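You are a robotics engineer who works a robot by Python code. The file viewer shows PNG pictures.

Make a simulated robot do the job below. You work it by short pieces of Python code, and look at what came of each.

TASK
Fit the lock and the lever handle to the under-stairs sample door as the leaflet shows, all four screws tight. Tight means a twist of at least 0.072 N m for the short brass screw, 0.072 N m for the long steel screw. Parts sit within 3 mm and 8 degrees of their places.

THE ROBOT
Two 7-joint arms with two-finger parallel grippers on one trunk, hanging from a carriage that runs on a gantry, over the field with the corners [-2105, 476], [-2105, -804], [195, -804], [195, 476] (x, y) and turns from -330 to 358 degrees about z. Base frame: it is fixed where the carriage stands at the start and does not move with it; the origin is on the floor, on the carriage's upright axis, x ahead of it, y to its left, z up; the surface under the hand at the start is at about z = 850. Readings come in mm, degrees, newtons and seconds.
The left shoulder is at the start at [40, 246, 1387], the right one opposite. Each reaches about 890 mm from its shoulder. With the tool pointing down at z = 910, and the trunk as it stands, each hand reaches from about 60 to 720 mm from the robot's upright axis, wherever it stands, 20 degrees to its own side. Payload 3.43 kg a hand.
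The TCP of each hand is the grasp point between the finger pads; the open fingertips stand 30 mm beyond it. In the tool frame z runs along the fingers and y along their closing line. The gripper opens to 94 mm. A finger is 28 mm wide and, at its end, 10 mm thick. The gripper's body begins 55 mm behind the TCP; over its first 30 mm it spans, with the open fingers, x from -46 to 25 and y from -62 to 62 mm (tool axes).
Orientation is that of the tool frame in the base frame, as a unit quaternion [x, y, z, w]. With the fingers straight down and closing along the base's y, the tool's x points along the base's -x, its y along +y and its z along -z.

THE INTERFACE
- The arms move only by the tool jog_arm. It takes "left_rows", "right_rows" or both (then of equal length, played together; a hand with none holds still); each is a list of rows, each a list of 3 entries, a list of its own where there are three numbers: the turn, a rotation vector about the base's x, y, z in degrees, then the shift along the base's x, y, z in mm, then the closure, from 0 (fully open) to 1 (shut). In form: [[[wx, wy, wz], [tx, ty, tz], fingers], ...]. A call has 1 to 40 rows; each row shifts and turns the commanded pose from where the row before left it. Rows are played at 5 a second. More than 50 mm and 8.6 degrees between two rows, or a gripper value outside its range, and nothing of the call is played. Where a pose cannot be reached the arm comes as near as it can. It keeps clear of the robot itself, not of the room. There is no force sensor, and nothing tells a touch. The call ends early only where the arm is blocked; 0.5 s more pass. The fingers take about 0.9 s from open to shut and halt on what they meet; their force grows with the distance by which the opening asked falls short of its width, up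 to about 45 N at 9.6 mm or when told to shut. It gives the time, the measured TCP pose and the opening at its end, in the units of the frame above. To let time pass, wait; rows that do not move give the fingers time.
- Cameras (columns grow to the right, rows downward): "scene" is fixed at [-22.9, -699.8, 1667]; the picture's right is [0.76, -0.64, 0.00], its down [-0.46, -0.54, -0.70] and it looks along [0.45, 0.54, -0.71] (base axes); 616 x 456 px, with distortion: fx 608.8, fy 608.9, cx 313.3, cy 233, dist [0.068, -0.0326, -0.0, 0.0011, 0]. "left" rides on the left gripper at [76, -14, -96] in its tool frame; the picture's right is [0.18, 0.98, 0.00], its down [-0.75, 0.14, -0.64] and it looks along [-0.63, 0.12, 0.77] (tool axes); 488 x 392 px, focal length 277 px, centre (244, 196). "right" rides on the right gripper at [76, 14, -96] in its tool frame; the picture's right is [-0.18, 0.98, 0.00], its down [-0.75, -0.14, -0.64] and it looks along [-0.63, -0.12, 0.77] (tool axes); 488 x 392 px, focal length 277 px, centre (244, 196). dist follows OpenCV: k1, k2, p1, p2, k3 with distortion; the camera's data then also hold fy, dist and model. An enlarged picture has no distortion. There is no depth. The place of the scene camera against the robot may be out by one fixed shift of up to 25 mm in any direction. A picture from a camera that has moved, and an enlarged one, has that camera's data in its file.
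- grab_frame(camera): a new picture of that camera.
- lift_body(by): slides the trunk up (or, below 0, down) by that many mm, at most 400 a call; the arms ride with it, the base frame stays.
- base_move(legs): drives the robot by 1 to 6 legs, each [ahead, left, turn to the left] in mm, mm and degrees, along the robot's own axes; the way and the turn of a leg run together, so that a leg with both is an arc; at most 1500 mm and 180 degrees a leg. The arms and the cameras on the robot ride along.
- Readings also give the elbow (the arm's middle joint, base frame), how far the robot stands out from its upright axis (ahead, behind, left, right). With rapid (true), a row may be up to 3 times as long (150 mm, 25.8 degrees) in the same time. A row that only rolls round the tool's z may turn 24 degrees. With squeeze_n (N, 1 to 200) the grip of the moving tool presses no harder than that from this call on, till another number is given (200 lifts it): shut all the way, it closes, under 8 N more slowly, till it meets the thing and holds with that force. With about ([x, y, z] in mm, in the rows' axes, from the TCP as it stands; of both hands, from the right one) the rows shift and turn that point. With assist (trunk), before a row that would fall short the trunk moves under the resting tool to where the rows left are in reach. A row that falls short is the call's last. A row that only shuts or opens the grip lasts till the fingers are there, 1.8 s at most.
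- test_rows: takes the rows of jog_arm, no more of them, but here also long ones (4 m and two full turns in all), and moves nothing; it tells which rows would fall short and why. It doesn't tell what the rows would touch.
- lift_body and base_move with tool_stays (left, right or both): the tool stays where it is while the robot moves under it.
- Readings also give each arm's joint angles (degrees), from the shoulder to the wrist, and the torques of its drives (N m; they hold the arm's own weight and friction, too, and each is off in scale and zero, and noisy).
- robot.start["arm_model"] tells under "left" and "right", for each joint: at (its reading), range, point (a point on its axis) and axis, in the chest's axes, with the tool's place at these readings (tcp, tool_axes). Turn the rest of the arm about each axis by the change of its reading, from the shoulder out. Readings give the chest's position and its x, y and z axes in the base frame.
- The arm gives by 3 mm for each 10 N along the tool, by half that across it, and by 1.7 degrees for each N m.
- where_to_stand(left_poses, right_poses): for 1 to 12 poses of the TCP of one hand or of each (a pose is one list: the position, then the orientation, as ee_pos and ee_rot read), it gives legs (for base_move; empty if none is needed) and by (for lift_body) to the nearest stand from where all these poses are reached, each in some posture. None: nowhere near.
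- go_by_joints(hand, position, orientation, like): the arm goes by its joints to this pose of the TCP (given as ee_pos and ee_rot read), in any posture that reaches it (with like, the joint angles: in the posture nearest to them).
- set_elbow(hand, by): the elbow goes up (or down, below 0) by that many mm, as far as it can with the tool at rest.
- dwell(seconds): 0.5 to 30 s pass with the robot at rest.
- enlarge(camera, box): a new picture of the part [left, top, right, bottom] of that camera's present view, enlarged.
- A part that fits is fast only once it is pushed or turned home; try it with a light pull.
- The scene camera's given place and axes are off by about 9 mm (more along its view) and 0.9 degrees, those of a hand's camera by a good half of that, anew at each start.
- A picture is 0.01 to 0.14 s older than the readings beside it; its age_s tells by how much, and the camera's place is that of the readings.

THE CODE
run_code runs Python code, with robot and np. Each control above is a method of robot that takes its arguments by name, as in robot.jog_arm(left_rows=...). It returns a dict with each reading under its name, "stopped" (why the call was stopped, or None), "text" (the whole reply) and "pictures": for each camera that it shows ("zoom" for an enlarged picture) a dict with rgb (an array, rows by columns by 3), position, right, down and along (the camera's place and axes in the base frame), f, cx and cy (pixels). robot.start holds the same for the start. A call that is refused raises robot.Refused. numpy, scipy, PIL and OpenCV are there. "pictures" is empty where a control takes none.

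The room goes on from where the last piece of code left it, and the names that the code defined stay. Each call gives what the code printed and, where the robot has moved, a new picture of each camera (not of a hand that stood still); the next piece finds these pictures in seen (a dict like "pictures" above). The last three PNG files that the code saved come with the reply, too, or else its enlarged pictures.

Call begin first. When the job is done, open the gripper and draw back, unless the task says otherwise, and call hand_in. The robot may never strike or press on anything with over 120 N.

Request:
begin()

```text
The code runs in /workdir/runs/start0.
time: 0.0
left_ee_pos: [343.8, 409.4, 1123.2]
left_ee_rot: [0.0, 1.0, 0.001, -0.001]
left_opening: 94.2
left_joint angles: [-23.5, 113.4, 10.5, 127.6, -65.5, 8.2, 136.4]
left_joint torques: [7.99, 8.48, 5.88, -0.27, 0.23, 0.02, 0.05]
left_elbow: [125.5, 552.4, 1502.5]
right_ee_pos: [460.5, 52.4, 1133.4]
right_ee_rot: [0.0, 1.0, 0.0, 0.001]
right_opening: 94.0
right_joint angles: [119.5, -6.2, -125.9, 91.0, -50.2, 28.7, -172.0]
right_joint torques: [19.46, 5.28, 7.43, -5.26, -0.04, 0.13, -0.01]
right_elbow: [339.3, -184.8, 1536.9]
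trunk travel left (down, up): [-700.0, 81.0]
robot x, y, heading: [1.9, 0.0, 0.1]
stands out: [506.0, 94.0, 638.0, 309.0]
chest position: [0.5, 0.6, 1386.4]
chest axes: [[1.0, 0.0, 0.0], [0.0, 1.0, 0.0], [0.0, 0.0, 1.0]]
at 0 s; pictures: scene, right, left
```

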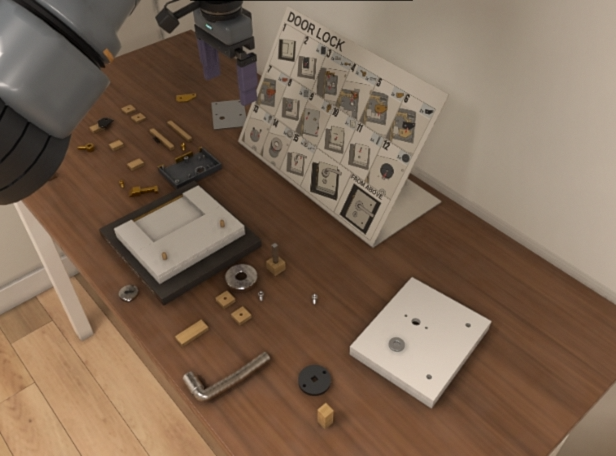

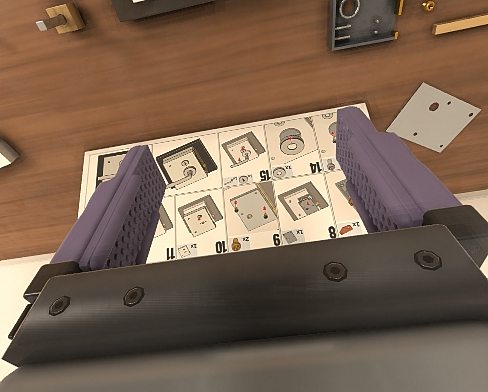

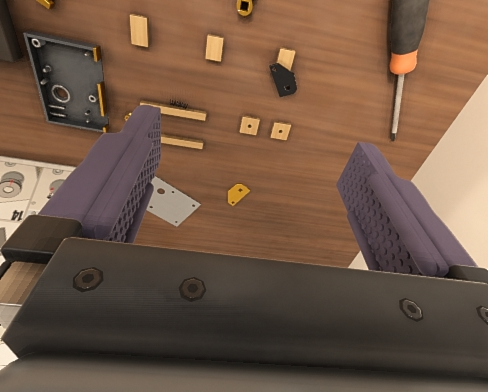

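```python
import json
print(robot.start.keys())
print(robot.start['text'])
print(robot.start['arm_model'])
for k,v in robot.start['pictures'].items():
    print(k,{a:b for a,b in v.items() if a!='rgb'})
r=robot.enlarge(camera='scene',box=[230,0,460,250])
print(r['text'])
print(r['pictures']['zoom']['rgb'].shape)
```

```text
dict_keys(['stopped', 'text', 'time', 'left_ee_pos', 'left_ee_rot', 'left_opening', 'left_joint angles', 'left_joint torques', 'left_elbow', 'right_ee_pos', 'right_ee_rot', 'right_opening', 'right_joint angles', 'right_joint torques', 'right_elbow', 'trunk travel left (down, up)', 'robot x, y, heading', 'stands out', 'chest position', 'chest axes', 'pictures', 'arm_model'])
time: 0.0
left_ee_pos: [343.8, 409.4, 1123.2]
left_ee_rot: [0.0, 1.0, 0.001, -0.001]
left_opening: 94.2
left_joint angles: [-23.5, 113.4, 10.5, 127.6, -65.5, 8.2, 136.4]
left_joint torques: [7.99, 8.48, 5.88, -0.27, 0.23, 0.02, 0.05]
left_elbow: [125.5, 552.4, 1502.5]
right_ee_pos: [460.5, 52.4, 1133.4]
right_ee_rot: [0.0, 1.0, 0.0, 0.001]
right_opening: 94.0
right_joint angles: [119.5, -6.2, -125.9, 91.0, -50.2, 28.7, -172.0]
right_joint torques: [19.46, 5.28, 7.43, -5.26, -0.04, 0.13, -0.01]
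right_elbow: [339.3, -184.8, 1536.9]
trunk travel left (down, up): [-700.0, 81.0]
robot x, y, heading: [1.9, 0.0, 0.1]
stands out: [506.0, 94.0, 638.0, 309.0]
chest position: [0.5, 0.6, 1386.4]
chest axes: [[1.0, 0.0, 0.0], [0.0, 1.0, 0.0], [0.0, 0.0, 1.0]]
{'left': {'at': [-23.5, 113.36, 10.49, 127.64, -65.45, 8.19, 136.37], 'range': [[-66.0, 170.0], [-23.0, 147.0], [-147.0, 147.0], [2.0, 144.0], [-84.0, 84.0], [-115.0, 115.0], [-172.0, 172.0]], 'point': [[40.0, 173.2, 0.0], [40.0, 246.2, 0.0], [56.1, 339.5, 37.0], [123.8, 555.0, 115.7], [336.0, 401.4, 3.8], [344.0, 409.1, -73.6], [344.0, 409.1, -128.6]], 'axis': [[0.0, -1.0, 0.0], [0.9171, 0.0, -0.3987], [-0.1581, -0.918, -0.3636], [-0.193, 0.3899, -0.9004], [-0.7166, -0.6829, -0.1421], [-0.6899, 0.7239, -0.0001], [0.0001, 0.0003, 1.0]], 'slides': [False, False, False, False, False, False, False], 'tcp': [344.0, 409.0, -263.6], 'tool_axes': [[-1.0, 0.0002, 0.0001], [0.0002, 1.0, -0.0003], [-0.0001, -0.0003, -1.0]]}, 'right': {'at': [119.55, -6.2, -125.86, 90.99, -50.22, 28.73, -172.02], 'range': [[-66.0, 170.0], [-23.0, 147.0], [-147.0, 147.0], [2.0, 144.0], [-84.0, 84.0], [-115.0, 115.0], [-172.0, 172.0]], 'point': [[40.0, -173.2, 0.0], [40.0, -246.2, 0.0], [127.9, -235.2, 49.9], [339.7, -184.4, 148.8], [422.8, 46.9, 5.1], [460.0, 52.1, -63.5], [460.0, 52.1, -118.5]], 'axis': [[0.0, -1.0, 0.0], [0.4932, 0.0, -0.8699], [0.8648, 0.108, 0.4903], [-0.4547, 0.5824, 0.6738], [0.8684, 0.1218, 0.4807], [-0.1389, 0.9903, -0.0001], [0.0001, -0.0001, -1.0]], 'slides': [False, False, False, False, False, False, False], 'tcp': [460.0, 52.1, -253.5], 'tool_axes': [[-1.0, -0.0001, -0.0001], [-0.0001, 1.0, -0.0001], [0.0001, -0.0001, -1.0]]}}
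scene {'position': array([ -22.9, -699.8, 1667. ]), 'right': array([ 0.7643, -0.6449,  0.    ]), 'down': array([-0.4586, -0.5435, -0.7031]), 'along': array([ 0.4534,  0.5373, -0.7111]), 'f': 608.8, 'cx': 313.3, 'cy': 233.0, 'fy': 608.9, 'dist': array([ 0.068 , -0.0326, -0.    ,  0.0011,  0.    ]), 'model': 'radial', 'age_s': 0.051}
right {'position': array([ 383.4,   65.5, 1230.5]), 'right': array([ 0.1846,  0.9828, -0.0014]), 'down': array([ 0.7538, -0.1407,  0.642 ]), 'along': array([ 0.6307, -0.1196, -0.7667]), 'f': 276.9, 'cx': 244.0, 'cy': 196.0, 'age_s': 0.038}
left {'position': array([ 268.3,  395.7, 1219.3]), 'right': array([-0.1838,  0.983 , -0.0014]), 'down': array([0.7532, 0.1418, 0.6424]), 'along': array([ 0.6316,  0.117 , -0.7664]), 'f': 276.9, 'cx': 244.0, 'cy': 196.0, 'age_s': 0.036}
1.84 times; it has an f, cx and cy of its own
(456, 616, 3)
at 0 s; pictures: 002_zoom.png
```

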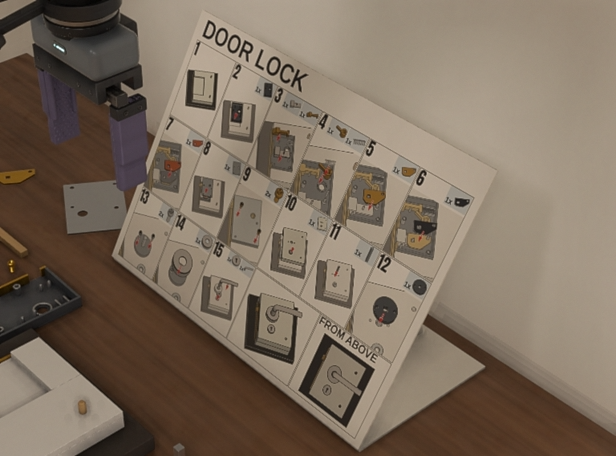

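```python
from PIL import Image
import cv2
def zoom(cam,box,name=None):
    r=robot.enlarge(camera=cam,box=[int(b) for b in box])
    z=r['pictures']['zoom']
    if name: Image.fromarray(z['rgb']).save(name)
    return z
def zc(cam,cx,cy,k=6,name=None):
    W,H=(616,456) if cam=='scene' else (488,392)
    w=W/k/2;h=H/k/2
    cx=min(max(cx,w),W-w);cy=min(max(cy,h),H-h)
    return zoom(cam,[round(cx-w),round(cy-h),round(cx+w),round(cy+h)],name)
zc('scene',300,60,6,'a.png');zc('scene',345,95,6,'b.png');zc('scene',395,115,6,'c.png')
```

```text
at 0 s; pictures: a.png, b.png, c.png
```

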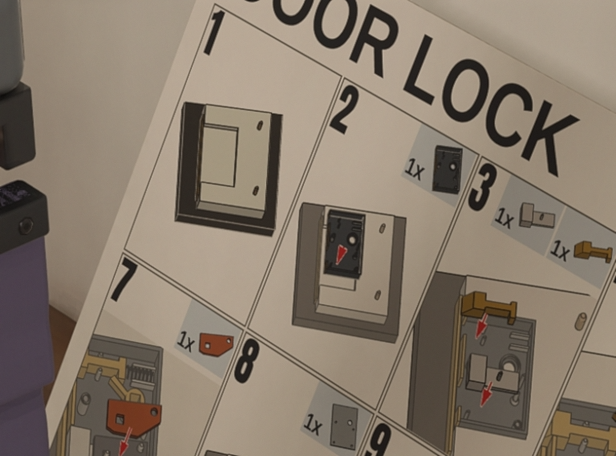

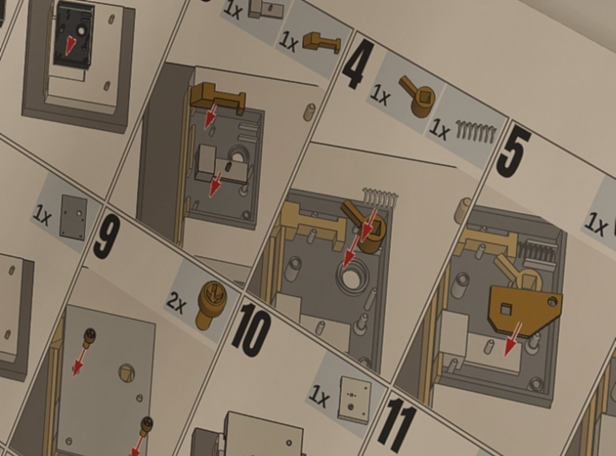

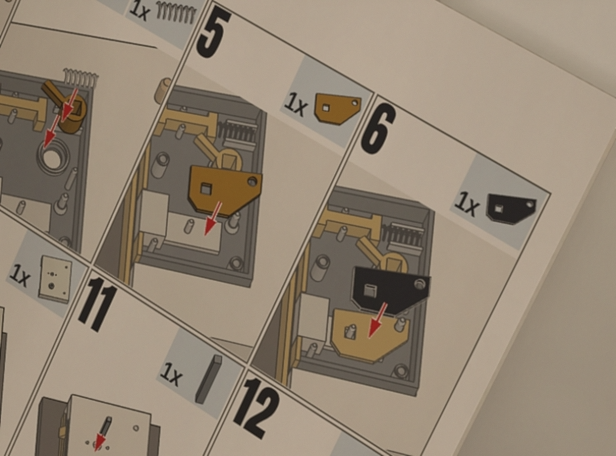

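```python
zc('scene',280,115,6,'a.png');zc('scene',335,145,6,'b.png');zc('scene',275,155,6,'c.png')
```

```text
at 0 s; pictures: a.png, b.png, c.png
```

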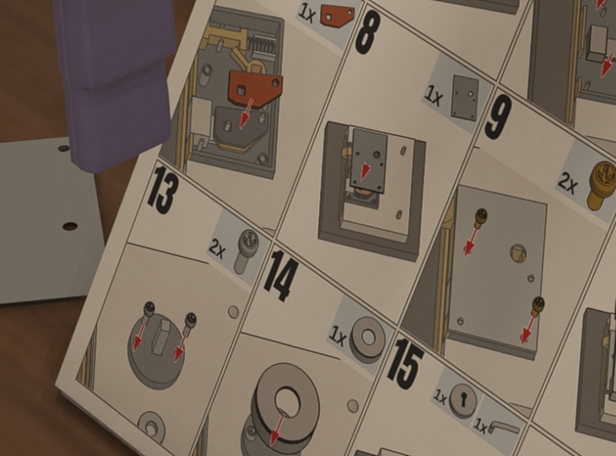

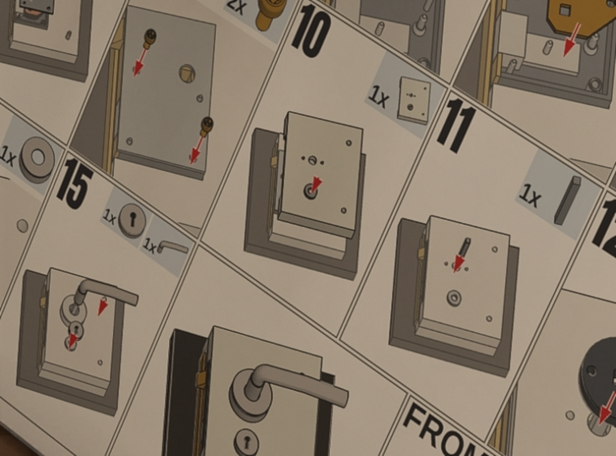

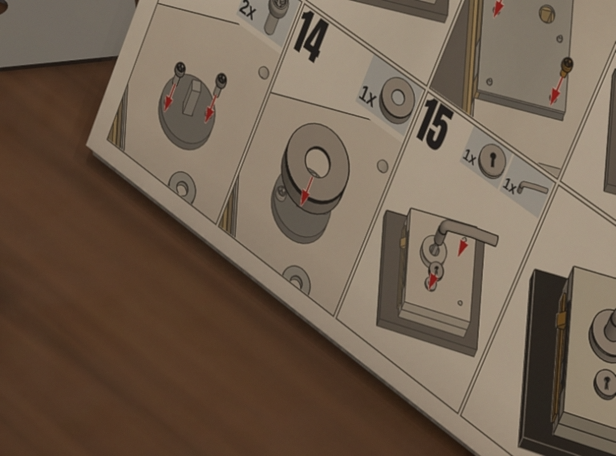

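```python
zc('scene',385,175,6,'a.png');zc('scene',335,190,6,'b.png');zc('scene',365,210,6,'c.png')
```

```text
at 0 s; pictures: a.png, b.png, c.png
```

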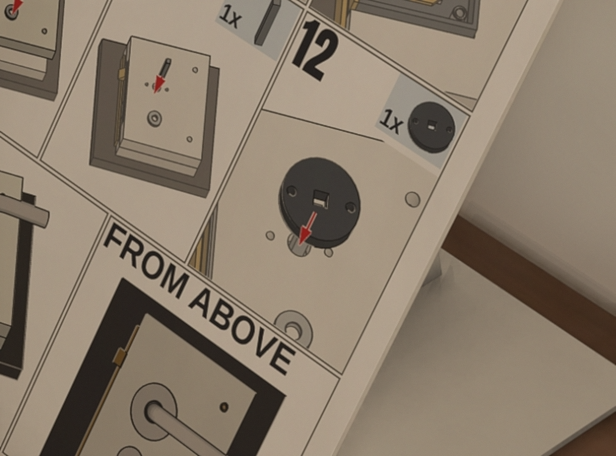

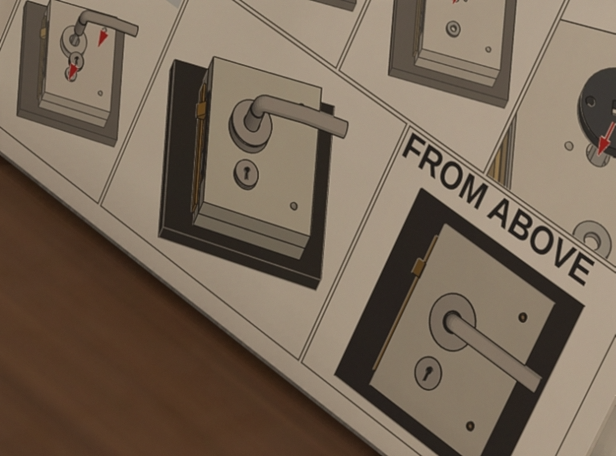

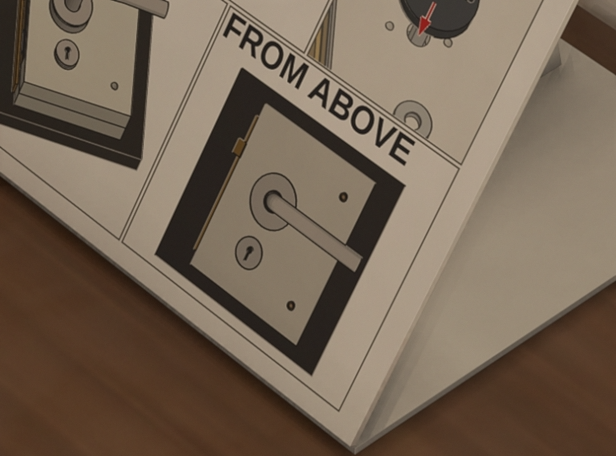

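```python
zc('scene',140,135,4,'a.png');zc('scene',185,235,3.3,'b.png');zc('scene',255,330,3,'c.png')
```

```text
at 0 s; pictures: a.png, b.png, c.png
```

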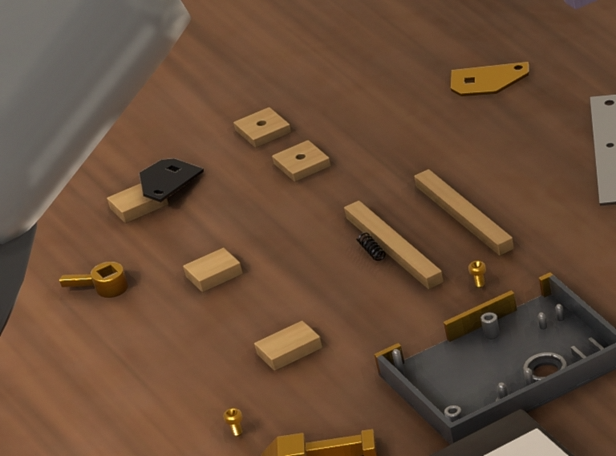

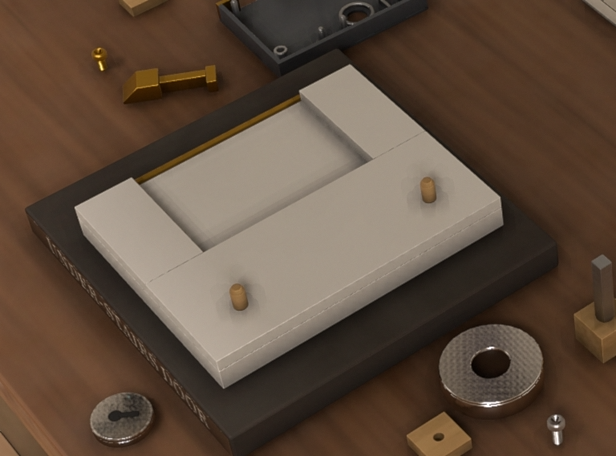

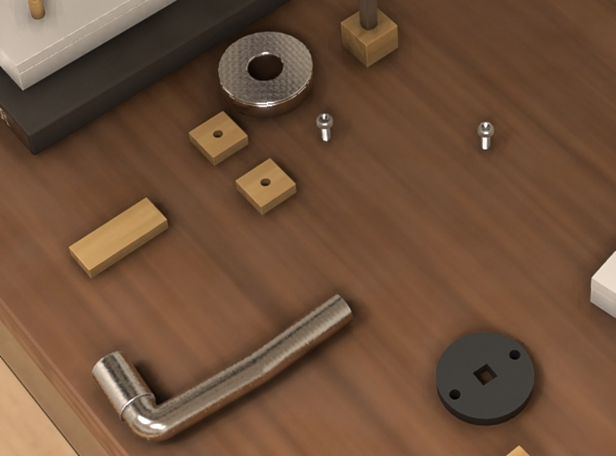

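```python
zc('left',70,80,3.3,'a.png');zc('left',220,90,2.2,'b.png');zc('scene',420,340,3.3,'c.png')
```

```text
at 0 s; pictures: a.png, b.png, c.png
```

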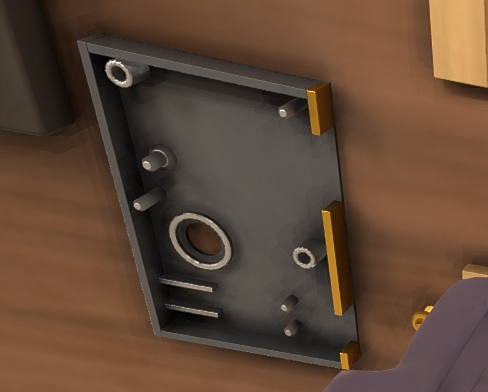

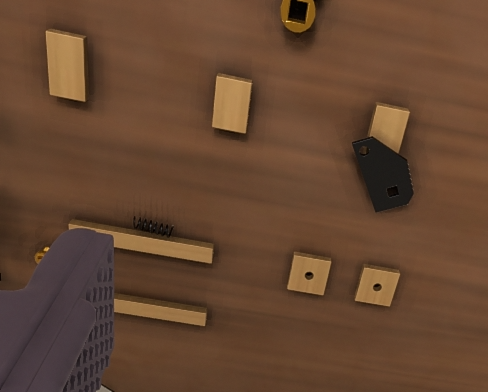

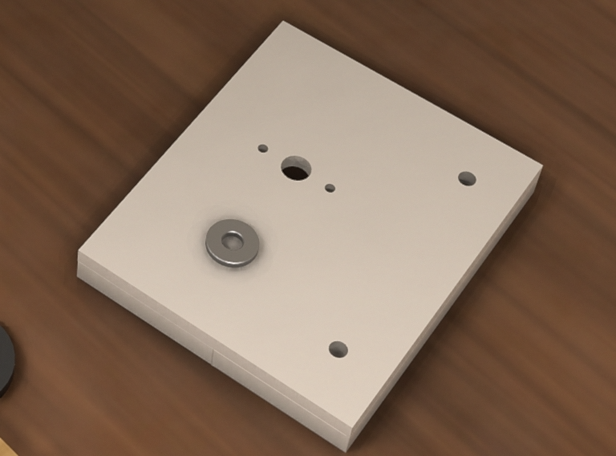

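```python
import time
from scipy.spatial.transform import Rotation as Rot
np.set_printoptions(precision=2,suppress=True,linewidth=150)
def ray(p,u,v):
    if 'dist' in p and p.get('dist') is not None and np.any(np.array(p['dist'])!=0):
        K=np.array([[p['f'],0,p['cx']],[0,p.get('fy',p['f']),p['cy']],[0,0,1]])
        x,y=cv2.undistortPoints(np.array([[[u,v]]],float),K,np.array(p['dist'],float))[0,0]
    else:
        x=(u-p['cx'])/p['f'];y=(v-p['cy'])/p.get('fy',p['f'])
    d=np.array(p['along'])+x*np.array(p['right'])+y*np.array(p['down'])
    return np.array(p['position'],float),d/np.linalg.norm(d)
def onz(p,u,v,z):
    o,d=ray(p,u,v);return o+d*(z-o[2])/d[2]
def proj(p,P):
    q=np.array(P,float)-p['position']
    z=q@p['along'];return np.array([p['cx']+p['f']*(q@p['right'])/z,p['cy']+p.get('fy',p['f'])*(q@p['down'])/z])
S=robot.start['pictures']['scene']
pts={'case':(190,167),'cover':(228,114),'brasslever':(186,97),'blacklever':(105,123),'follower':(89,147),'latch':(144,190),'door':(180,232),'esc':(128,293),'rose':(241,276),'spindle':(275,266),'screwS1':(261,296),'screwS2':(314,299),'handle':(225,385),'plate':(315,380),'block':(325,416),'doorTop':(420,340),'scrB1':(122,184),'scrB2':(184,147),'leafL':(238,146),'leafR':(374,247)}
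for k,(u,v) in pts.items(): print(k,onz(S,u,v,850))
L=robot.start['pictures']['left']
for k,(u,v) in {'case':(68,85),'brasslever':(238,194),'blacklever':(284,80),'sd tip':(393,138),'follower':(245,7),'cover':(170,200)}.items(): print(k,onz(L,u,v,850))
```

```text
case [425.52 234.47 850.  ]
cover [597.43 343.54 850.  ]
brasslever [560.49 466.51 850.  ]
blacklever [362.64 491.9  850.  ]
follower [294.95 432.38 850.  ]
latch [315.44 231.26 850.  ]
door [307.62  81.64 850.  ]
esc [162.63  11.71 850.  ]
rose [331.91 -81.73 850.  ]
spindle [ 392.02 -101.75  850.  ]
screwS1 [ 331.92 -140.57  850.  ]
screwS2 [ 396.99 -204.04  850.  ]
handle [ 188.45 -242.81  850.  ]
plate [ 297.5  -324.03  850.  ]
block [ 270.58 -378.16  850.  ]
doorTop [ 473.19 -376.84  850.  ]
scrB1 [290.59 276.17 850.  ]
scrB2 [452.43 301.51 850.  ]
leafL [544.76 228.96 850.  ]
leafR [ 560.14 -182.38  850.  ]
case [429.48 191.87 850.  ]
brasslever [570.13 441.05 850.  ]
blacklever [371.53 466.87 850.  ]
sd tip [421.85 648.09 850.  ]
follower [304.11 402.98 850.  ]
cover [605.81 325.6  850.  ]
at 0 s; pictures: none, as the robot has not moved
```

```python
ST={k:v for k,v in robot.start.items()}
def upd(r):
    for k,v in r.items():
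        if k!='pictures': ST[k]=v
    return r
def pose(h):
    return np.array(ST[h+'_ee_pos'],float),Rot.from_quat(ST[h+'_ee_rot'])
GR={'left':0.0,'right':0.0}
RD=Rot.from_quat([0,1,0,0])
def Rz(a): return Rot.from_euler('z',a,degrees=True)
def Ry(a): return Rot.from_euler('y',a,degrees=True)
def Rx(a): return Rot.from_euler('x',a,degrees=True)
def mkrows(dp,dR,g,step=25,astep=6,nmin=1):
    rv=dR.as_rotvec(degrees=True)
    n=int(max(nmin,np.ceil(np.linalg.norm(dp)/step),np.ceil(np.linalg.norm(rv)/astep)))
    return [[[float(x) for x in rv/n],[float(x) for x in np.array(dp)/n],float(g)] for i in range(n)]
def play(h,rows,**kw):
    r=None
    for i in range(0,len(rows),40):
        r=upd(robot.jog_arm(**{h+'_rows':rows[i:i+40]},**kw))
        if r['stopped']:
            print('STOPPED',r['stopped']);break
    return r
def rel(h,dp,dR=None,step=25,astep=6,**kw):
    if dR is None: dR=Rot.identity()
    return play(h,mkrows(np.array(dp,float),dR,GR[h],step,astep),**kw)
def goto(h,p,R=None,step=25,astep=6,**kw):
    p0,R0=pose(h)
    dR=Rot.identity() if R is None else R*R0.inv()
    return rel(h,np.array(p,float)-p0,dR,step,astep,**kw)
def show(h):
    p,R=pose(h);print(h,p,'rot vs down',(R*RD.inv()).as_rotvec(degrees=True),'open',ST[h+'_opening'],'q',ST[h+'_joint angles'])
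r=goto('left',[230,420,1100]);print(r['text']);print(r['pictures'].keys())
r=goto('right',[250,-150,1120]);show('right')
```

```text
time: 1.5
left_ee_pos: [230.0, 418.6, 1100.6]
left_ee_rot: [0.0, 1.0, 0.001, 0.0]
left_opening: 94.2
left_joint angles: [13.7, 115.8, -36.0, 143.9, -57.8, -0.7, 132.5]
left_joint torques: [2.89, 9.49, 5.02, 0.26, 0.09, 0.1, 0.0]
left_elbow: [34.2, 559.4, 1520.3]
right_ee_pos: [460.7, 52.3, 1133.4]
right_ee_rot: [0.0, 1.0, 0.0, 0.001]
right_opening: 94.0
right_joint angles: [119.6, -6.2, -125.8, 91.0, -50.2, 28.7, -172.0]
right_joint torques: [19.4, 4.7, 6.42, -4.48, -0.11, 0.07, 0.06]
right_elbow: [339.6, -184.8, 1534.2]
left joints allow a turn about the tool's z of: [300.0, -40.0]
trunk travel left (down, up): [-700.0, 81.0]
robot x, y, heading: [1.9, 0.0, 0.1]
stands out: [507.0, 94.0, 641.0, 309.0]
chest position: [0.6, 0.6, 1386.2]
chest axes: [[1.0, 0.0, 0.0001], [0.0, 1.0, 0.0], [-0.0001, 0.0, 1.0]]
dict_keys([])
right [ 272.6 -125.2 1123.7] rot vs down [ 0.11 -0.11  0.  ] open 94.0 q [114.3, 28.5, -114.0, 143.9, -66.0, 3.3, -158.4]
at 4 s; pictures: scene, right, left
```

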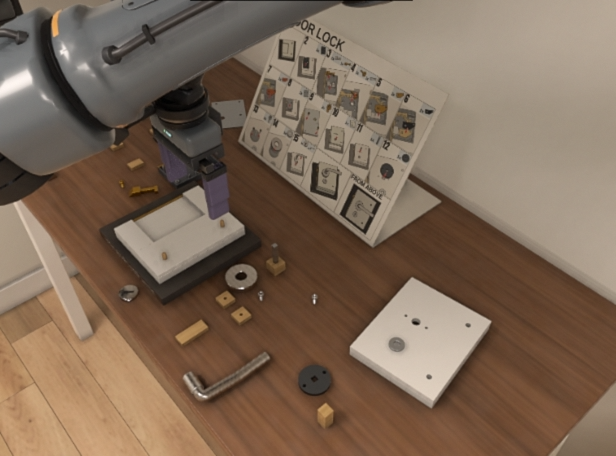

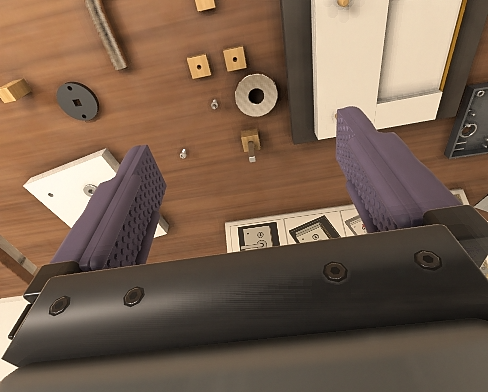

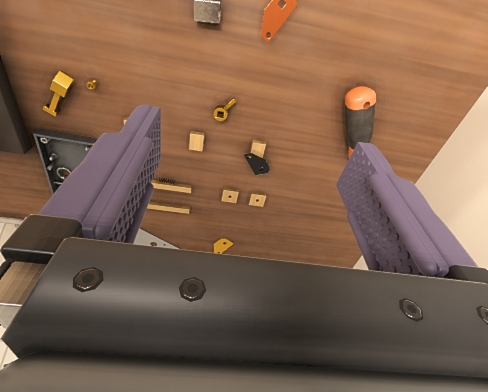

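```python
r=upd(robot.base_move(legs=[[-130,0,0]]));print(r['text'])
def grab(cam):
    r=robot.grab_frame(camera=cam);upd(r);return r['pictures'][cam]
r=goto('left',[180,380,1040],Ry(15)*RD);show('left')
p=grab('left');print({a:b for a,b in p.items() if a!='rgb'})
```

```text
time: 5.7
left_ee_pos: [99.3, 418.6, 1100.8]
left_ee_rot: [0.0, 1.0, 0.001, -0.001]
left_opening: 94.2
left_joint angles: [13.7, 115.8, -36.1, 143.9, -57.8, -0.7, 132.4]
left_joint torques: [2.7, 8.93, 4.6, 0.73, 0.14, 0.05, 0.0]
left_elbow: [-98.0, 558.9, 1522.5]
right_ee_pos: [145.2, -126.4, 1122.7]
right_ee_rot: [0.0, 1.0, 0.0, 0.001]
right_opening: 94.0
right_joint angles: [114.4, 28.3, -114.0, 143.8, -66.0, 3.4, -158.3]
right_joint torques: [13.62, 1.05, 6.82, -0.79, 0.09, 0.13, -0.01]
right_elbow: [200.3, -381.1, 1503.4]
trunk travel left (down, up): [-700.0, 81.0]
robot x, y, heading: [-133.2, -2.4, -0.2]
stands out: [401.0, 94.0, 641.0, 460.0]
chest position: [-129.5, 0.5, 1386.0]
chest axes: [[1.0, 0.0019, -0.0001], [-0.0019, 1.0, 0.0], [0.0001, 0.0, 1.0]]
left [ 180.2  382.5 1040.9] rot vs down [ 0.   14.82  0.  ] open 94.2 q [-52.6, 122.7, 21.9, 121.6, -59.5, 11.3, 141.3]
{'position': array([ 131.4,  367.8, 1153.1]), 'right': array([-0.18,  0.98,  0.05]), 'down': array([0.89, 0.14, 0.43]), 'along': array([ 0.41,  0.12, -0.9 ]), 'f': 276.9, 'cx': 244.0, 'cy': 196.0, 'age_s': 0.016}
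at 7 s; pictures: scene, right, left
```

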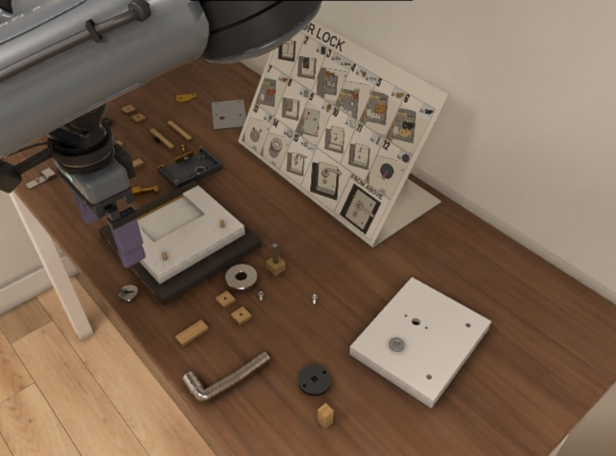

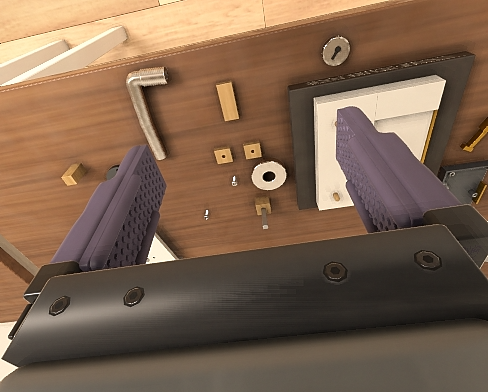

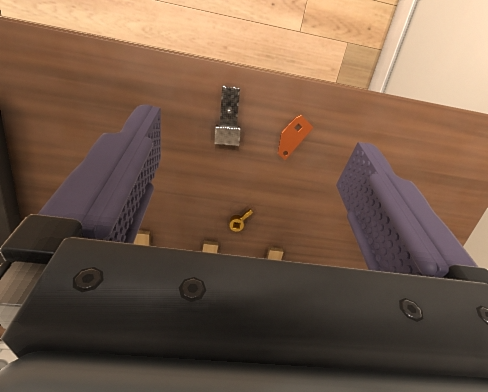

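```python
import pickle
def hires(cam,k=2,box=None):
    # tiled capture; returns picture dict with k times the resolution
    W,H=(488,392)
    base=grab(cam)
    if box is None: box=[0,0,488,260]
    tw,th={2:(244,196),4:(122,98)}[k]
    x0,y0,x1,y1=box
    xs=list(range(x0,x1,tw));ys=list(range(y0,y1,th))
    xs=[min(x,W-tw) for x in xs];ys=[min(y,H-th) for y in ys]
    X0=min(xs);Y0=min(ys)
    img=np.zeros(((max(ys)+th-Y0)*k,(max(xs)+tw-X0)*k,3),np.uint8)
    info=None
    for y in ys:
        for x in xs:
            z=zoom(cam,[x,y,x+tw,y+th])
            img[(y-Y0)*k:(y-Y0+th)*k,(x-X0)*k:(x-X0+tw)*k]=z['rgb']
            if x==X0 and y==Y0: info=z
    out={a:b for a,b in info.items()};out['rgb']=img
    out['tcp']=np.array(ST[cam+'_ee_pos']);out['quat']=np.array(ST[cam+'_ee_rot']);out['cam']=cam
    return out
t=time.time()
z=zoom('left',[122,98,244,196]);print({a:b for a,b in z.items() if a!='rgb'},z['rgb'].shape,time.time()-t)
t=time.time();h=hires('left');print(time.time()-t,{a:b for a,b in h.items() if a!='rgb'})
Image.fromarray(h['rgb']).save('a.png')
```

```text
{'position': array([ 131.4,  367.8, 1153.1]), 'right': array([-0.18,  0.98,  0.05]), 'down': array([0.89, 0.14, 0.43]), 'along': array([ 0.41,  0.12, -0.9 ]), 'f': 1107.6, 'cx': 488.0, 'cy': 392.0, 'age_s': 0.016} (392, 488, 3) 0.5145387649536133
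2.0844056606292725 {'position': array([ 131.4,  367.8, 1153.1]), 'right': array([-0.18,  0.98,  0.05]), 'down': array([0.89, 0.14, 0.43]), 'along': array([ 0.41,  0.12, -0.9 ]), 'f': 553.8, 'cx': 488.0, 'cy': 392.0, 'age_s': 0.016, 'tcp': array([ 180.2,  382.5, 1040.9]), 'quat': array([ 0.  ,  0.99,  0.  , -0.13]), 'cam': 'left'}
at 7 s; pictures: a.png
```

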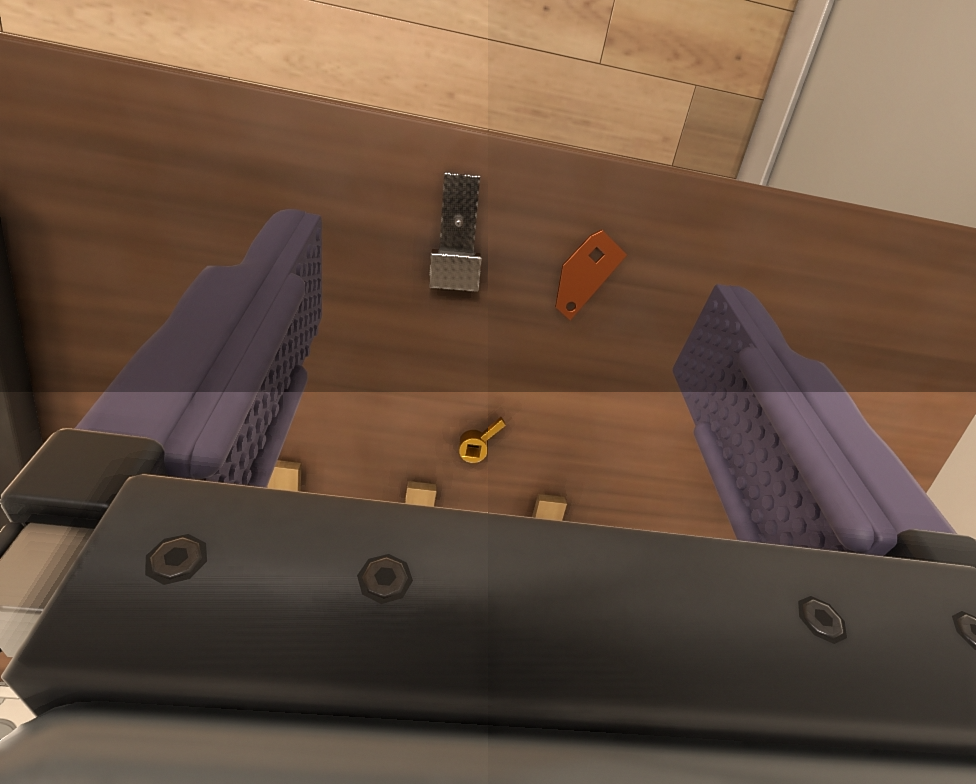

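```python
def camR(p): return np.array([p['right'],p['down'],p['along']]).T
CT={}
for hnd in ['left','right']:
    p=robot.start['pictures'][hnd];P=np.array(robot.start[hnd+'_ee_pos']);R=Rot.from_quat(robot.start[hnd+'_ee_rot'])
    CT[hnd]=(R.inv().apply(p['position']-P),R.inv()*Rot.from_matrix(camR(p)))
    print(hnd,CT[hnd][0],CT[hnd][1].as_matrix().T)
def viewpose(h,c,R,d,px=(244,110)):
    t,Rc=CT[h]
    v=np.array([(px[0]-244)/276.9,(px[1]-196)/276.9,1]);v/=np.linalg.norm(v)
    return np.array(c,float)-R.apply(t+Rc.apply(v)*d)
def TR(yaw=0,tilt=0,roll=0): return Rz(yaw)*Ry(tilt)*Rx(roll)*RD
VL=[]
def test(h,p,R):
    p0,R0=pose(h)
    r=robot.test_rows(**{h+'_rows':mkrows(np.array(p)-p0,R*R0.inv(),GR[h],50,8)});return r['text']
c=[400,380,850]
for yaw,tilt in [(0,10),(40,0),(80,10),(-30,0)]:
    R=TR(yaw,tilt);p=viewpose('left',c,R,280);print(p,test('left',p,R))
```

```text
left [ 75.69 -13.51 -95.98] [[ 0.18  0.98  0.  ]
 [-0.75  0.14 -0.64]
 [-0.63  0.12  0.77]]
right [ 76.91  13.1  -97.25] [[-0.18  0.98  0.  ]
 [-0.76 -0.14 -0.64]
 [-0.63 -0.12  0.77]]
[ 397.46  374.51 1015.08] left hand would fall short: row 5 (row 5: joint 1, 2 at its end (1 is at the shoulder); short by 39.0 mm and 1.0 degrees; another posture of the arm reaches the last pose; with assist the robot looks for a place from which the rows are in reach)
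[ 379.65  355.76 1012.13] left hand would fall short: row 5, 6 (row 5: joint 1, 7 at its end (1 is at the shoulder); short by 3.0 mm and 1.0 degrees; another posture of the arm reaches the last pose; with assist the robot looks for a place from which the rows are in reach)
[ 404.96  376.55 1015.08] left hand would fall short: row 6, 7, 8, 9, 10, 11 (row 6: joint 1, 7 at its end (1 is at the shoulder); short by 8.0 mm and 3.0 degrees; another posture of the arm reaches the last pose; with assist the robot looks for a place from which the rows are in reach)
[ 370.26  390.83 1012.13] every row is in reach
at 7 s; pictures: scene
```

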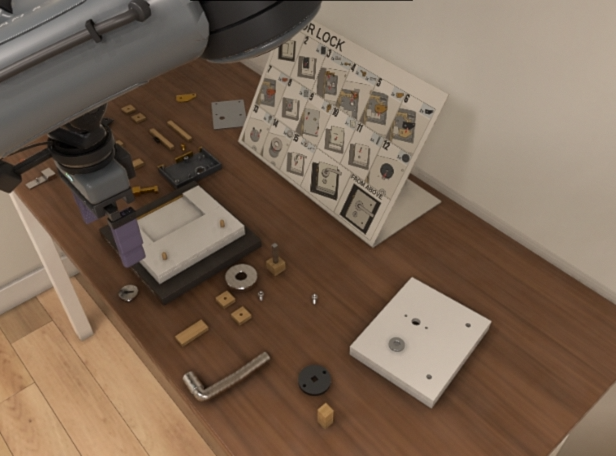

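```python
from scipy.optimize import least_squares
AM=robot.start['arm_model']
def fk(h,q,allpts=False):
    m=AM[h];R=np.eye(3);t=np.zeros(3);pts=[]
    for i in range(7):
        a=np.array(m['axis'][i]);a=a/np.linalg.norm(a);p=np.array(m['point'][i])
        pts.append(R@p+t)
        Ri=Rot.from_rotvec(a*np.radians(q[i]-m['at'][i])).as_matrix()
        t=t+R@(p-Ri@p);R=R@Ri
    P=R@np.array(m['tcp'])+t;RR=R@np.array(m['tool_axes']).T
    return (P,RR,np.array(pts)) if allpts else (P,RR)
def chest(): return np.array(ST['chest position']),np.array(ST['chest axes']).T
def fkw(h,q):
    c,A=chest();P,R,pts=fk(h,q,True);return c+A@P,A@R,c+pts@A.T
for h in ['left','right']:
    P,R,pts=fkw(h,ST[h+'_joint angles']);print(P,ST[h+'_ee_pos'],pts[3],ST[h+'_elbow'])
RNG=np.array(AM['left']['range']);MID=RNG.mean(1);HALF=(RNG[:,1]-RNG[:,0])/2
def ik(h,P,R,q0,c=None,A=None,w=0.3):
    if c is None: c,A=chest()
    Pl=A.T@(np.array(P)-c);Rl=A.T@R.as_matrix()
    def f(q):
        p,r=fk(h,q)
        return np.concatenate([p-Pl,Rot.from_matrix(r@Rl.T).as_rotvec()*300,w*((q-MID)/HALF)**3*3])
    s=least_squares(f,np.clip(q0,RNG[:,0]+.1,RNG[:,1]-.1),bounds=(RNG[:,0],RNG[:,1]))
    return s.x,np.linalg.norm(s.fun[:6])
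def iks(h,P,R,n=20,c=None,A=None):
    rs=np.random.RandomState(0);out=[]
    for i in range(n):
        q,e=ik(h,P,R,MID+HALF*rs.uniform(-.8,.8,7),c,A)
        if e<1 and not any(np.abs(q-o).max()<8 for o in out): out.append(q)
    return out
for P in [[400,380,900],[320,80,920],[200,380,900],[580,380,900]]:
    print(P)
    for q in iks('left',P,TR(0)): print('  ',q.round(0),'elbow',fkw('left',q)[2][3].round(0),'margin',(HALF-np.abs(q-MID)).min().round(0))
```

```text
[ 180.04  381.19 1040.61] [180.2, 382.5, 1040.9] [  79.15  526.05 1482.18] [78.3, 525.6, 1483.7]
[ 142.92 -124.83 1122.92] [143.9, -125.2, 1123.1] [ 199.91 -380.42 1504.15] [202.0, -380.2, 1506.8]
[400, 380, 900]
   [ 21.   6.   8.  74.  28. -96. -37.] elbow [  57.  287. 1084.] margin 19.0
   [  76.  -15.  109.   66.   64.   -4. -143.] elbow [ 231.  190. 1295.] margin 8.0
[320, 80, 920]
   [  11.    0.  -31.   93.   25. -104.    6.] elbow [   1.  232. 1061.] margin 11.0
[200, 380, 900]
   [ -13.    5.   11.  112.   35. -103.  -44.] elbow [-136.  282. 1053.] margin 12.0
   [ 51.  71. -86. 109. -61. -22. 122.] elbow [  18.  557. 1301.] margin 23.0
[580, 380, 900]
at 7 s; pictures: none, as the robot has not moved
```

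```python
def ik6(h,Pl,R,q0,w=0.3):
    # chest frame, free roll (joint 7 ignored)
    zt=R.as_matrix()[:,2]
    def f(q):
        p,r=fk(h,np.append(q,0))
        return np.concatenate([p-Pl,(r[:,2]-zt)*300,w*((q-MID[:6])/HALF[:6])**3*3])
    s=least_squares(f,np.clip(q0[:6],RNG[:6,0]+.1,RNG[:6,1]-.1),bounds=(RNG[:6,0],RNG[:6,1]))
    return s.x,np.linalg.norm(s.fun[:6])
t=time.time()
for z in [-480,-380,-280]:
    print('z',z)
    for x in [250,350,450,550,650,730]:
        s=''
        for y in [-150,0,150,300,450,600]:
            q,e=ik6('left',np.array([x,y,z]),TR(0),np.array([51,71,-86,109,-61,-22.]))
            s+=('%5.0f'%(HALF[:6]-np.abs(q-MID[:6])).min()) if e<1.5 else '    -'
        print(x,s)
print(time.time()-t)
```

```text
z -480
250     4   19   19   18   28   42
350     6   20   21   21   24   26
450     1   20   21   21   22   23
550     -   17   20   21   21    3
650     -    -    -    3    -    -
730     -    -    -    -    -    -
z -380
250     2   21    5    4   15   36
350     5   22   20   14   12   13
450     3   21   20   17   14   14
550     -   18   20   18   16   17
650     -    -   19   17    0    -
730     -    -    -    -    -    -
z -280
250     3   13    -    -    6   27
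350     6   24   13    9    0   30
450     4   22   19   13    7    4
550     -   19   19   15   12    9
650     -    -   17   15    4    -
730     -    -    -    -    -    -
9.511082887649536
at 7 s; pictures: none, as the robot has not moved
```

```python
r=goto('left',[180,382,1100],TR(0));show('left')
r=upd(robot.lift_body(by=-40));show('left');print(ST['chest position'])
q,e=ik('left',[330,380,1030],TR(0),np.array([51,71,-86,109,-61,-22,122.]));print(q,e)
r=upd(robot.go_by_joints(hand='left',position=[330,380,1030],orientation=list(TR(0).as_quat()),like=[float(a) for a in q]));print(r['text'])
```

```text
left [ 179.8  379.5 1097.9] rot vs down [-0.11  0.23  0.  ] open 94.2 q [-29.7, 108.1, 15.5, 134.5, -68.2, 1.0, 141.6]
left [ 180.   379.9 1058.6] rot vs down [-0.11  0.34  0.  ] open 94.2 q [-29.5, 108.2, 15.3, 134.5, -68.1, 1.1, 141.6]
[-131.1, 2.1, 1347.2]
[ 104.51   59.66 -119.02  102.48  -72.44    3.62  131.41] 0.0030367233404618704
time: 15.0
left_ee_pos: [329.1, 380.0, 1029.4]
left_ee_rot: [-0.001, 1.0, -0.001, 0.002]
left_opening: 94.2
left_joint angles: [102.0, 60.6, -116.1, 102.4, -73.3, 2.2, 130.8]
left_joint torques: [12.64, -2.2, 6.78, 0.68, 0.19, -0.09, 0.12]
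left_elbow: [97.7, 528.2, 1378.6]
right_ee_pos: [145.6, -126.3, 1083.1]
right_ee_rot: [0.0, 1.0, 0.0, 0.001]
right_opening: 94.0
right_joint angles: [113.8, 28.2, -114.4, 143.6, -65.9, 2.6, -158.5]
right_joint torques: [14.11, 0.6, 7.06, -0.8, -0.04, 0.16, 0.02]
right_elbow: [201.9, -382.2, 1465.7]
trunk travel left (down, up): [-660.0, 121.0]
robot x, y, heading: [-133.7, -2.4, -0.2]
stands out: [514.0, 94.0, 606.0, 459.0]
chest position: [-129.4, 0.1, 1351.0]
chest axes: [[1.0, 0.0019, -0.0001], [-0.0019, 1.0, -0.0001], [0.0001, 0.0001, 1.0]]
at 15 s; pictures: scene, right, left
```

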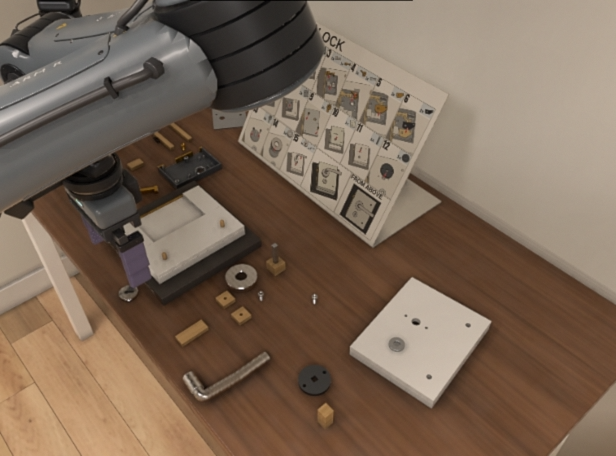

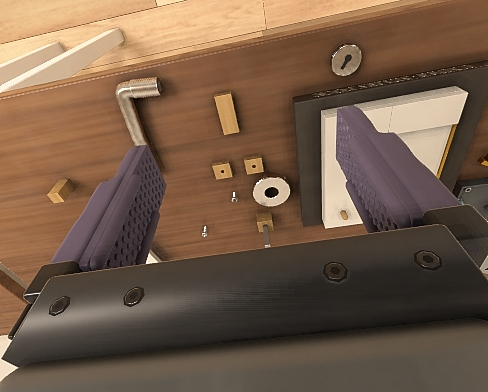

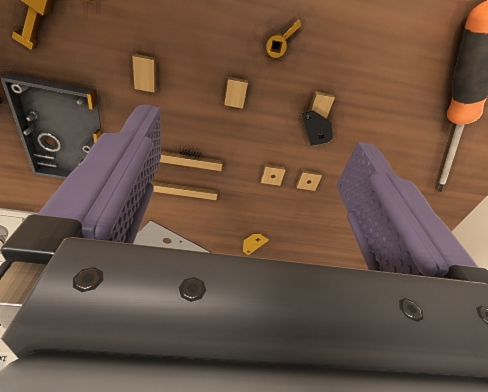

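```python
def fine(h):
    return np.array(ST[h+'_ee_pos'])
for i in range(3):
    upd(robot.dwell(seconds=0.5));print(ST['time'],ST['left_ee_pos'],ST['right_ee_pos'],ST['chest position'],ST['left_joint torques'])
for d in [[5,0,0],[5,0,0],[-5,0,0],[-5,0,0],[0,5,0],[0,-5,0],[0,0,5],[0,0,-5],[1,0,0],[1,0,0],[-1,0,0],[-1,0,0]]:
    rel('left',d);a=list(ST['left_ee_pos']);upd(robot.dwell(seconds=0.5));print(d,a,ST['left_ee_pos'],ST['right_ee_pos'],ST['chest position'])
```

```text
15.5 [329.1, 380.0, 1029.5] [145.7, -126.2, 1083.2] [-129.3, 0.2, 1351.0] [12.55, -1.69, 6.61, 0.62, 0.18, 0.05, -0.01]
16.0 [329.1, 380.1, 1029.5] [145.7, -126.2, 1083.2] [-129.3, 0.2, 1351.0] [13.12, -1.97, 6.89, 0.6, 0.11, -0.01, 0.01]
16.5 [329.1, 380.1, 1029.5] [145.7, -126.2, 1083.2] [-129.3, 0.2, 1351.0] [12.92, -2.15, 7.08, 0.28, 0.18, 0.01, 0.03]
[5, 0, 0] [334.0, 380.2, 1029.4] [333.8, 380.2, 1029.2] [145.7, -126.2, 1083.2] [-129.3, 0.2, 1351.0]
[5, 0, 0] [340.2, 379.8, 1028.7] [340.2, 379.7, 1028.7] [145.7, -126.2, 1083.2] [-129.3, 0.2, 1351.0]
[-5, 0, 0] [333.5, 380.2, 1028.8] [333.3, 380.3, 1028.7] [145.7, -126.2, 1083.2] [-129.3, 0.2, 1351.0]
[-5, 0, 0] [329.5, 380.3, 1029.7] [329.5, 380.4, 1029.7] [145.7, -126.2, 1083.2] [-129.3, 0.2, 1351.0]
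[0, 5, 0] [329.2, 384.5, 1029.2] [329.2, 384.4, 1029.2] [145.7, -126.2, 1083.2] [-129.3, 0.2, 1351.0]
[0, -5, 0] [330.2, 380.4, 1030.1] [329.9, 380.9, 1030.0] [145.7, -126.2, 1083.2] [-129.3, 0.2, 1351.0]
[0, 0, 5] [329.3, 380.4, 1035.1] [329.2, 380.4, 1035.0] [145.7, -126.2, 1083.2] [-129.3, 0.2, 1351.0]
[0, 0, -5] [328.4, 379.8, 1030.0] [328.4, 379.8, 1029.8] [145.7, -126.2, 1083.2] [-129.3, 0.2, 1351.0]
[1, 0, 0] [332.1, 379.7, 1030.4] [332.0, 379.7, 1030.3] [145.7, -126.2, 1083.2] [-129.3, 0.2, 1351.0]
[1, 0, 0] [332.3, 381.1, 1029.5] [332.1, 381.1, 1029.4] [145.7, -126.2, 1083.2] [-129.3, 0.2, 1351.0]
[-1, 0, 0] [331.4, 380.1, 1030.1] [331.4, 380.2, 1030.1] [145.7, -126.2, 1083.2] [-129.3, 0.2, 1351.0]
[-1, 0, 0] [328.2, 380.4, 1029.3] [328.3, 380.3, 1029.4] [145.7, -126.2, 1083.2] [-129.3, 0.2, 1351.0]
at 29 s; pictures: scene
```

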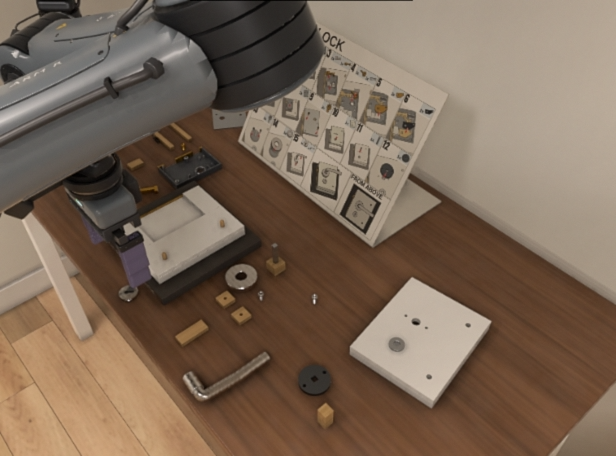

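```python
def feat():
    z=zoom('left',[236,140,236+122,140+98]);return z
z0=feat();g0=cv2.cvtColor(z0['rgb'],cv2.COLOR_RGB2GRAY)
Image.fromarray(z0['rgb']).save('a.png')
u0=np.array([(273-236)*4,(176-140)*4]);tpl=g0[u0[1]-50:u0[1]+50,u0[0]-55:u0[0]+55]
def loc(z):
    g=cv2.cvtColor(z['rgb'],cv2.COLOR_RGB2GRAY)
    m=cv2.matchTemplate(g[:,:230],tpl,cv2.TM_CCOEFF_NORMED);_,s,_,l=cv2.minMaxLoc(m)
    x,y=l;dx=(m[y,x-1]-m[y,x+1])/2/(m[y,x-1]-2*m[y,x]+m[y,x+1]);dy=(m[y-1,x]-m[y+1,x])/2/(m[y-1,x]-2*m[y,x]+m[y+1,x])
    return np.array([x+dx+55,y+dy+50])
P0=onz(z0,*loc(z0),855);c=np.zeros(3);r0=fine('left')
for d in [[3,0,0],[3,0,0],[-3,0,0],[-3,0,0],[0,3,0],[0,-3,0],[1,0,0],[1,0,0],[-1,0,0],[-1,0,0],[0,.5,0],[0,.5,0],[0,-.5,0],[0,-.5,0]]:
    rel('left',d);c+=d;z=feat();P=onz(z0,*loc(z),855)
    print('cmd',c,'vis',(P0-P)[:2],'read',fine('left')-r0)
```

```text
cmd [3. 0. 0.] vis [ 3.09 -0.47] read [ 4.1 -1.7 -0.1]
cmd [6. 0. 0.] vis [ 6.04 -0.27] read [ 5.9 -0.3  0.4]
cmd [3. 0. 0.] vis [ 3.19 -0.63] read [ 3.6 -0.6  1.5]
cmd [0. 0. 0.] vis [ 0.37 -0.66] read [ 1.5 -0.6  0.2]
cmd [0. 3. 0.] vis [-0.35  2.4 ] read [2.4 1.9 0.3]
cmd [0. 0. 0.] vis [ 0.25 -0.33] read [0.8 0.2 0.9]
cmd [1. 0. 0.] vis [ 0.99 -1.32] read [ 2.  -0.8 -0.1]
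cmd [2. 0. 0.] vis [ 2.28 -1.07] read [ 3.1 -1.4  1.9]
cmd [1. 0. 0.] vis [ 1.53 -0.51] read [ 2.6 -1.4  0.7]
cmd [0. 0. 0.] vis [ 0.04 -0.61] read [ 1.4 -0.4  0.9]
cmd [0.  0.5 0. ] vis [-0.23  0.86] read [0.9 2.1 0.2]
cmd [0. 1. 0.] vis [-0.19  0.9 ] read [0.9 2.  0.2]
cmd [0.  0.5 0. ] vis [-0.08 -0.07] read [1.3 0.1 0.2]
cmd [0. 0. 0.] vis [-0.1   0.05] read [1.3 0.1 0.2]
at 37 s; pictures: scene, a.png
```

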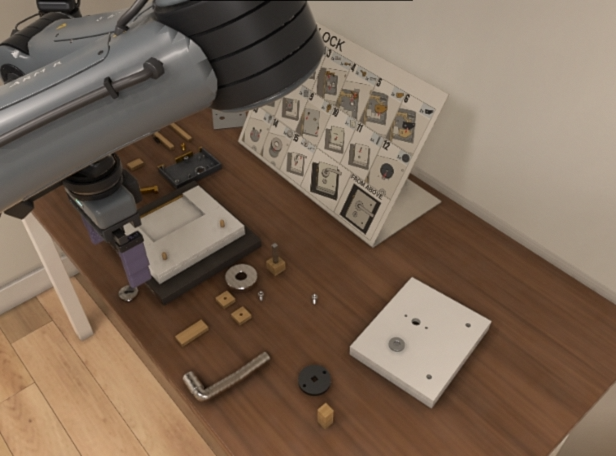

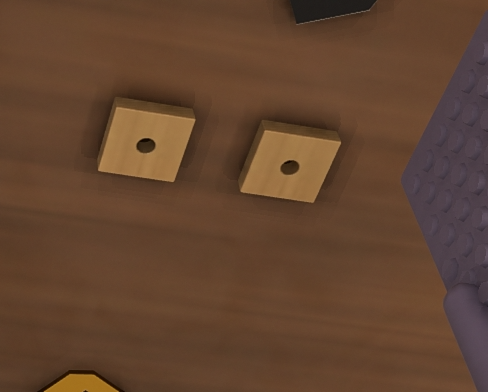

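```python
CMD={'left':[np.array([330.,380,1030]),TR(0)],'right':[np.array([145.,-126,1083]),TR(0)]}
def sync(h):
    CMD[h]=list(pose(h))
def play(h,rows,quiet=False,**kw):
    r=None
    for i in range(0,len(rows),40):
        rr=rows[i:i+40]
        r=upd(robot.jog_arm(**{h+'_rows':rr},**kw))
        for w,t,g in rr:
            CMD[h][0]=CMD[h][0]+np.array(t);CMD[h][1]=Rot.from_rotvec(w,degrees=True)*CMD[h][1]
        GR[h]=rr[-1][2]
        short='short' in r['text']
        if r['stopped'] or short:
            print('STOPPED',h,r['stopped'],[l for l in r['text'].split('\n') if 'short' in l]);print(' cmd',CMD[h][0],'read',ST[h+'_ee_pos']);sync(h);r['bad']=True;return r
    r['bad']=False
    return r
def goto(h,p=None,R=None,step=25,astep=6,**kw):
    p0,R0=CMD[h]
    dR=Rot.identity() if R is None else R*R0.inv()
    dp=np.zeros(3) if p is None else np.array(p,float)-p0
    return rel(h,dp,dR,step,astep,**kw)
def err(h):
    p,R=pose(h);return np.concatenate([p-CMD[h][0],(R*CMD[h][1].inv()).as_rotvec(degrees=True)])
def show(h):
    print(h,'cmd',CMD[h][0],'err',err(h),'open',ST[h+'_opening'],'q',np.round(ST[h+'_joint angles']).astype(int))
def test(h,p,R):
    p0,R0=CMD[h]
    r=robot.test_rows(**{h+'_rows':mkrows(np.array(p)-p0,R*R0.inv(),GR[h],50,8)[:40]});return r['text']
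def snap(h,k=2,box=None):
    v=hires(h,k,box);v['cmd']=(CMD[h][0].copy(),CMD[h][1]);return v
VL=[]
c=[400,360,850]
for yaw,tilt,roll,d,cc in [(0,0,0,270,[400,360]),(0,20,0,300,[400,330]),(0,10,15,250,[420,380]),(0,10,-15,330,[400,380]),(-35,5,0,260,[400,360]),(-70,10,0,300,[400,380]),(-110,10,0,260,[380,400]),(-150,5,0,300,[370,400]),(-60,0,0,220,[400,400]),(25,5,0,230,[380,380]),(0,-10,0,300,[400,360])]:
    R=TR(yaw,tilt,roll);p=viewpose('left',cc+[850],R,d)
    tx=test('left',p,R)
    if 'every row' not in tx: print('skip',yaw,tilt,roll,p,tx);continue
    r=goto('left',p,R);show('left')
    if r['bad']: break
    VL.append(snap('left'))
```

```text
left cmd [ 372.65  355.19 1002.91] err [-0.85 -0.69 -0.41 -0.11 -0.23  0.11] open 94.2 q [  98   51 -117   92  -69    4  131]
left cmd [ 425.3   323.15 1032.95] err [ 0.4   0.25 -0.65 -0.07  0.15  0.25] open 94.2 q [  99   20 -135   52  -82   42  114]
left cmd [422.98 341.86 980.47] err [-0.68 -0.56 -0.57  0.01 -0.31  0.23] open 94.2 q [  98   24 -132   67  -74   17  129]
left cmd [ 385.84  425.31 1059.06] err [-1.44  1.79 -0.76  0.02 -0.27  0.11] open 94.2 q [ 107   49 -129   71  -73   36  111]
left cmd [388.68 362.88 995.2 ] err [ 0.32  3.02 -0.9  -0.04 -0.06 -0.06] open 94.2 q [ 104   43 -130   85  -66   13   96]
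left cmd [ 391.22  384.1  1034.56] err [ 0.48 -0.    0.24 -0.06  0.14 -0.21] open 94.2 q [ 111   40 -135   87  -69   13   62]
left cmd [375.51 399.74 995.6 ] err [ 1.39 -0.04 -0.3   0.06  0.1   0.07] open 94.2 q [ 102   51 -126   93  -68   -3   21]
left cmd [ 386.42  417.39 1033.26] err [-0.12 -0.49  0.54  0.05  0.15 -0.17] open 94.2 q [ 108   56 -125   91  -68    5  -26]
left cmd [394.64 406.45 956.82] err [-0.24 -0.75  0.68 -0.1   0.06 -0.1 ] open 94.2 q [  92   51 -115   80  -67    5   60]
left cmd [379.14 377.29 966.65] err [-0.04 -0.39  0.75  0.12 -0.28  0.1 ] open 94.2 q [  90   50 -109   82  -74    7  147]
left cmd [ 330.43  353.15 1021.09] err [-1.13 -1.25  0.81 -0.24 -0.21  0.09] open 94.2 q [  96   65 -108  112  -70   -9  136]
at 58 s; pictures: scene, left, 172_zoom.png, 173_zoom.png, 174_zoom.png
```

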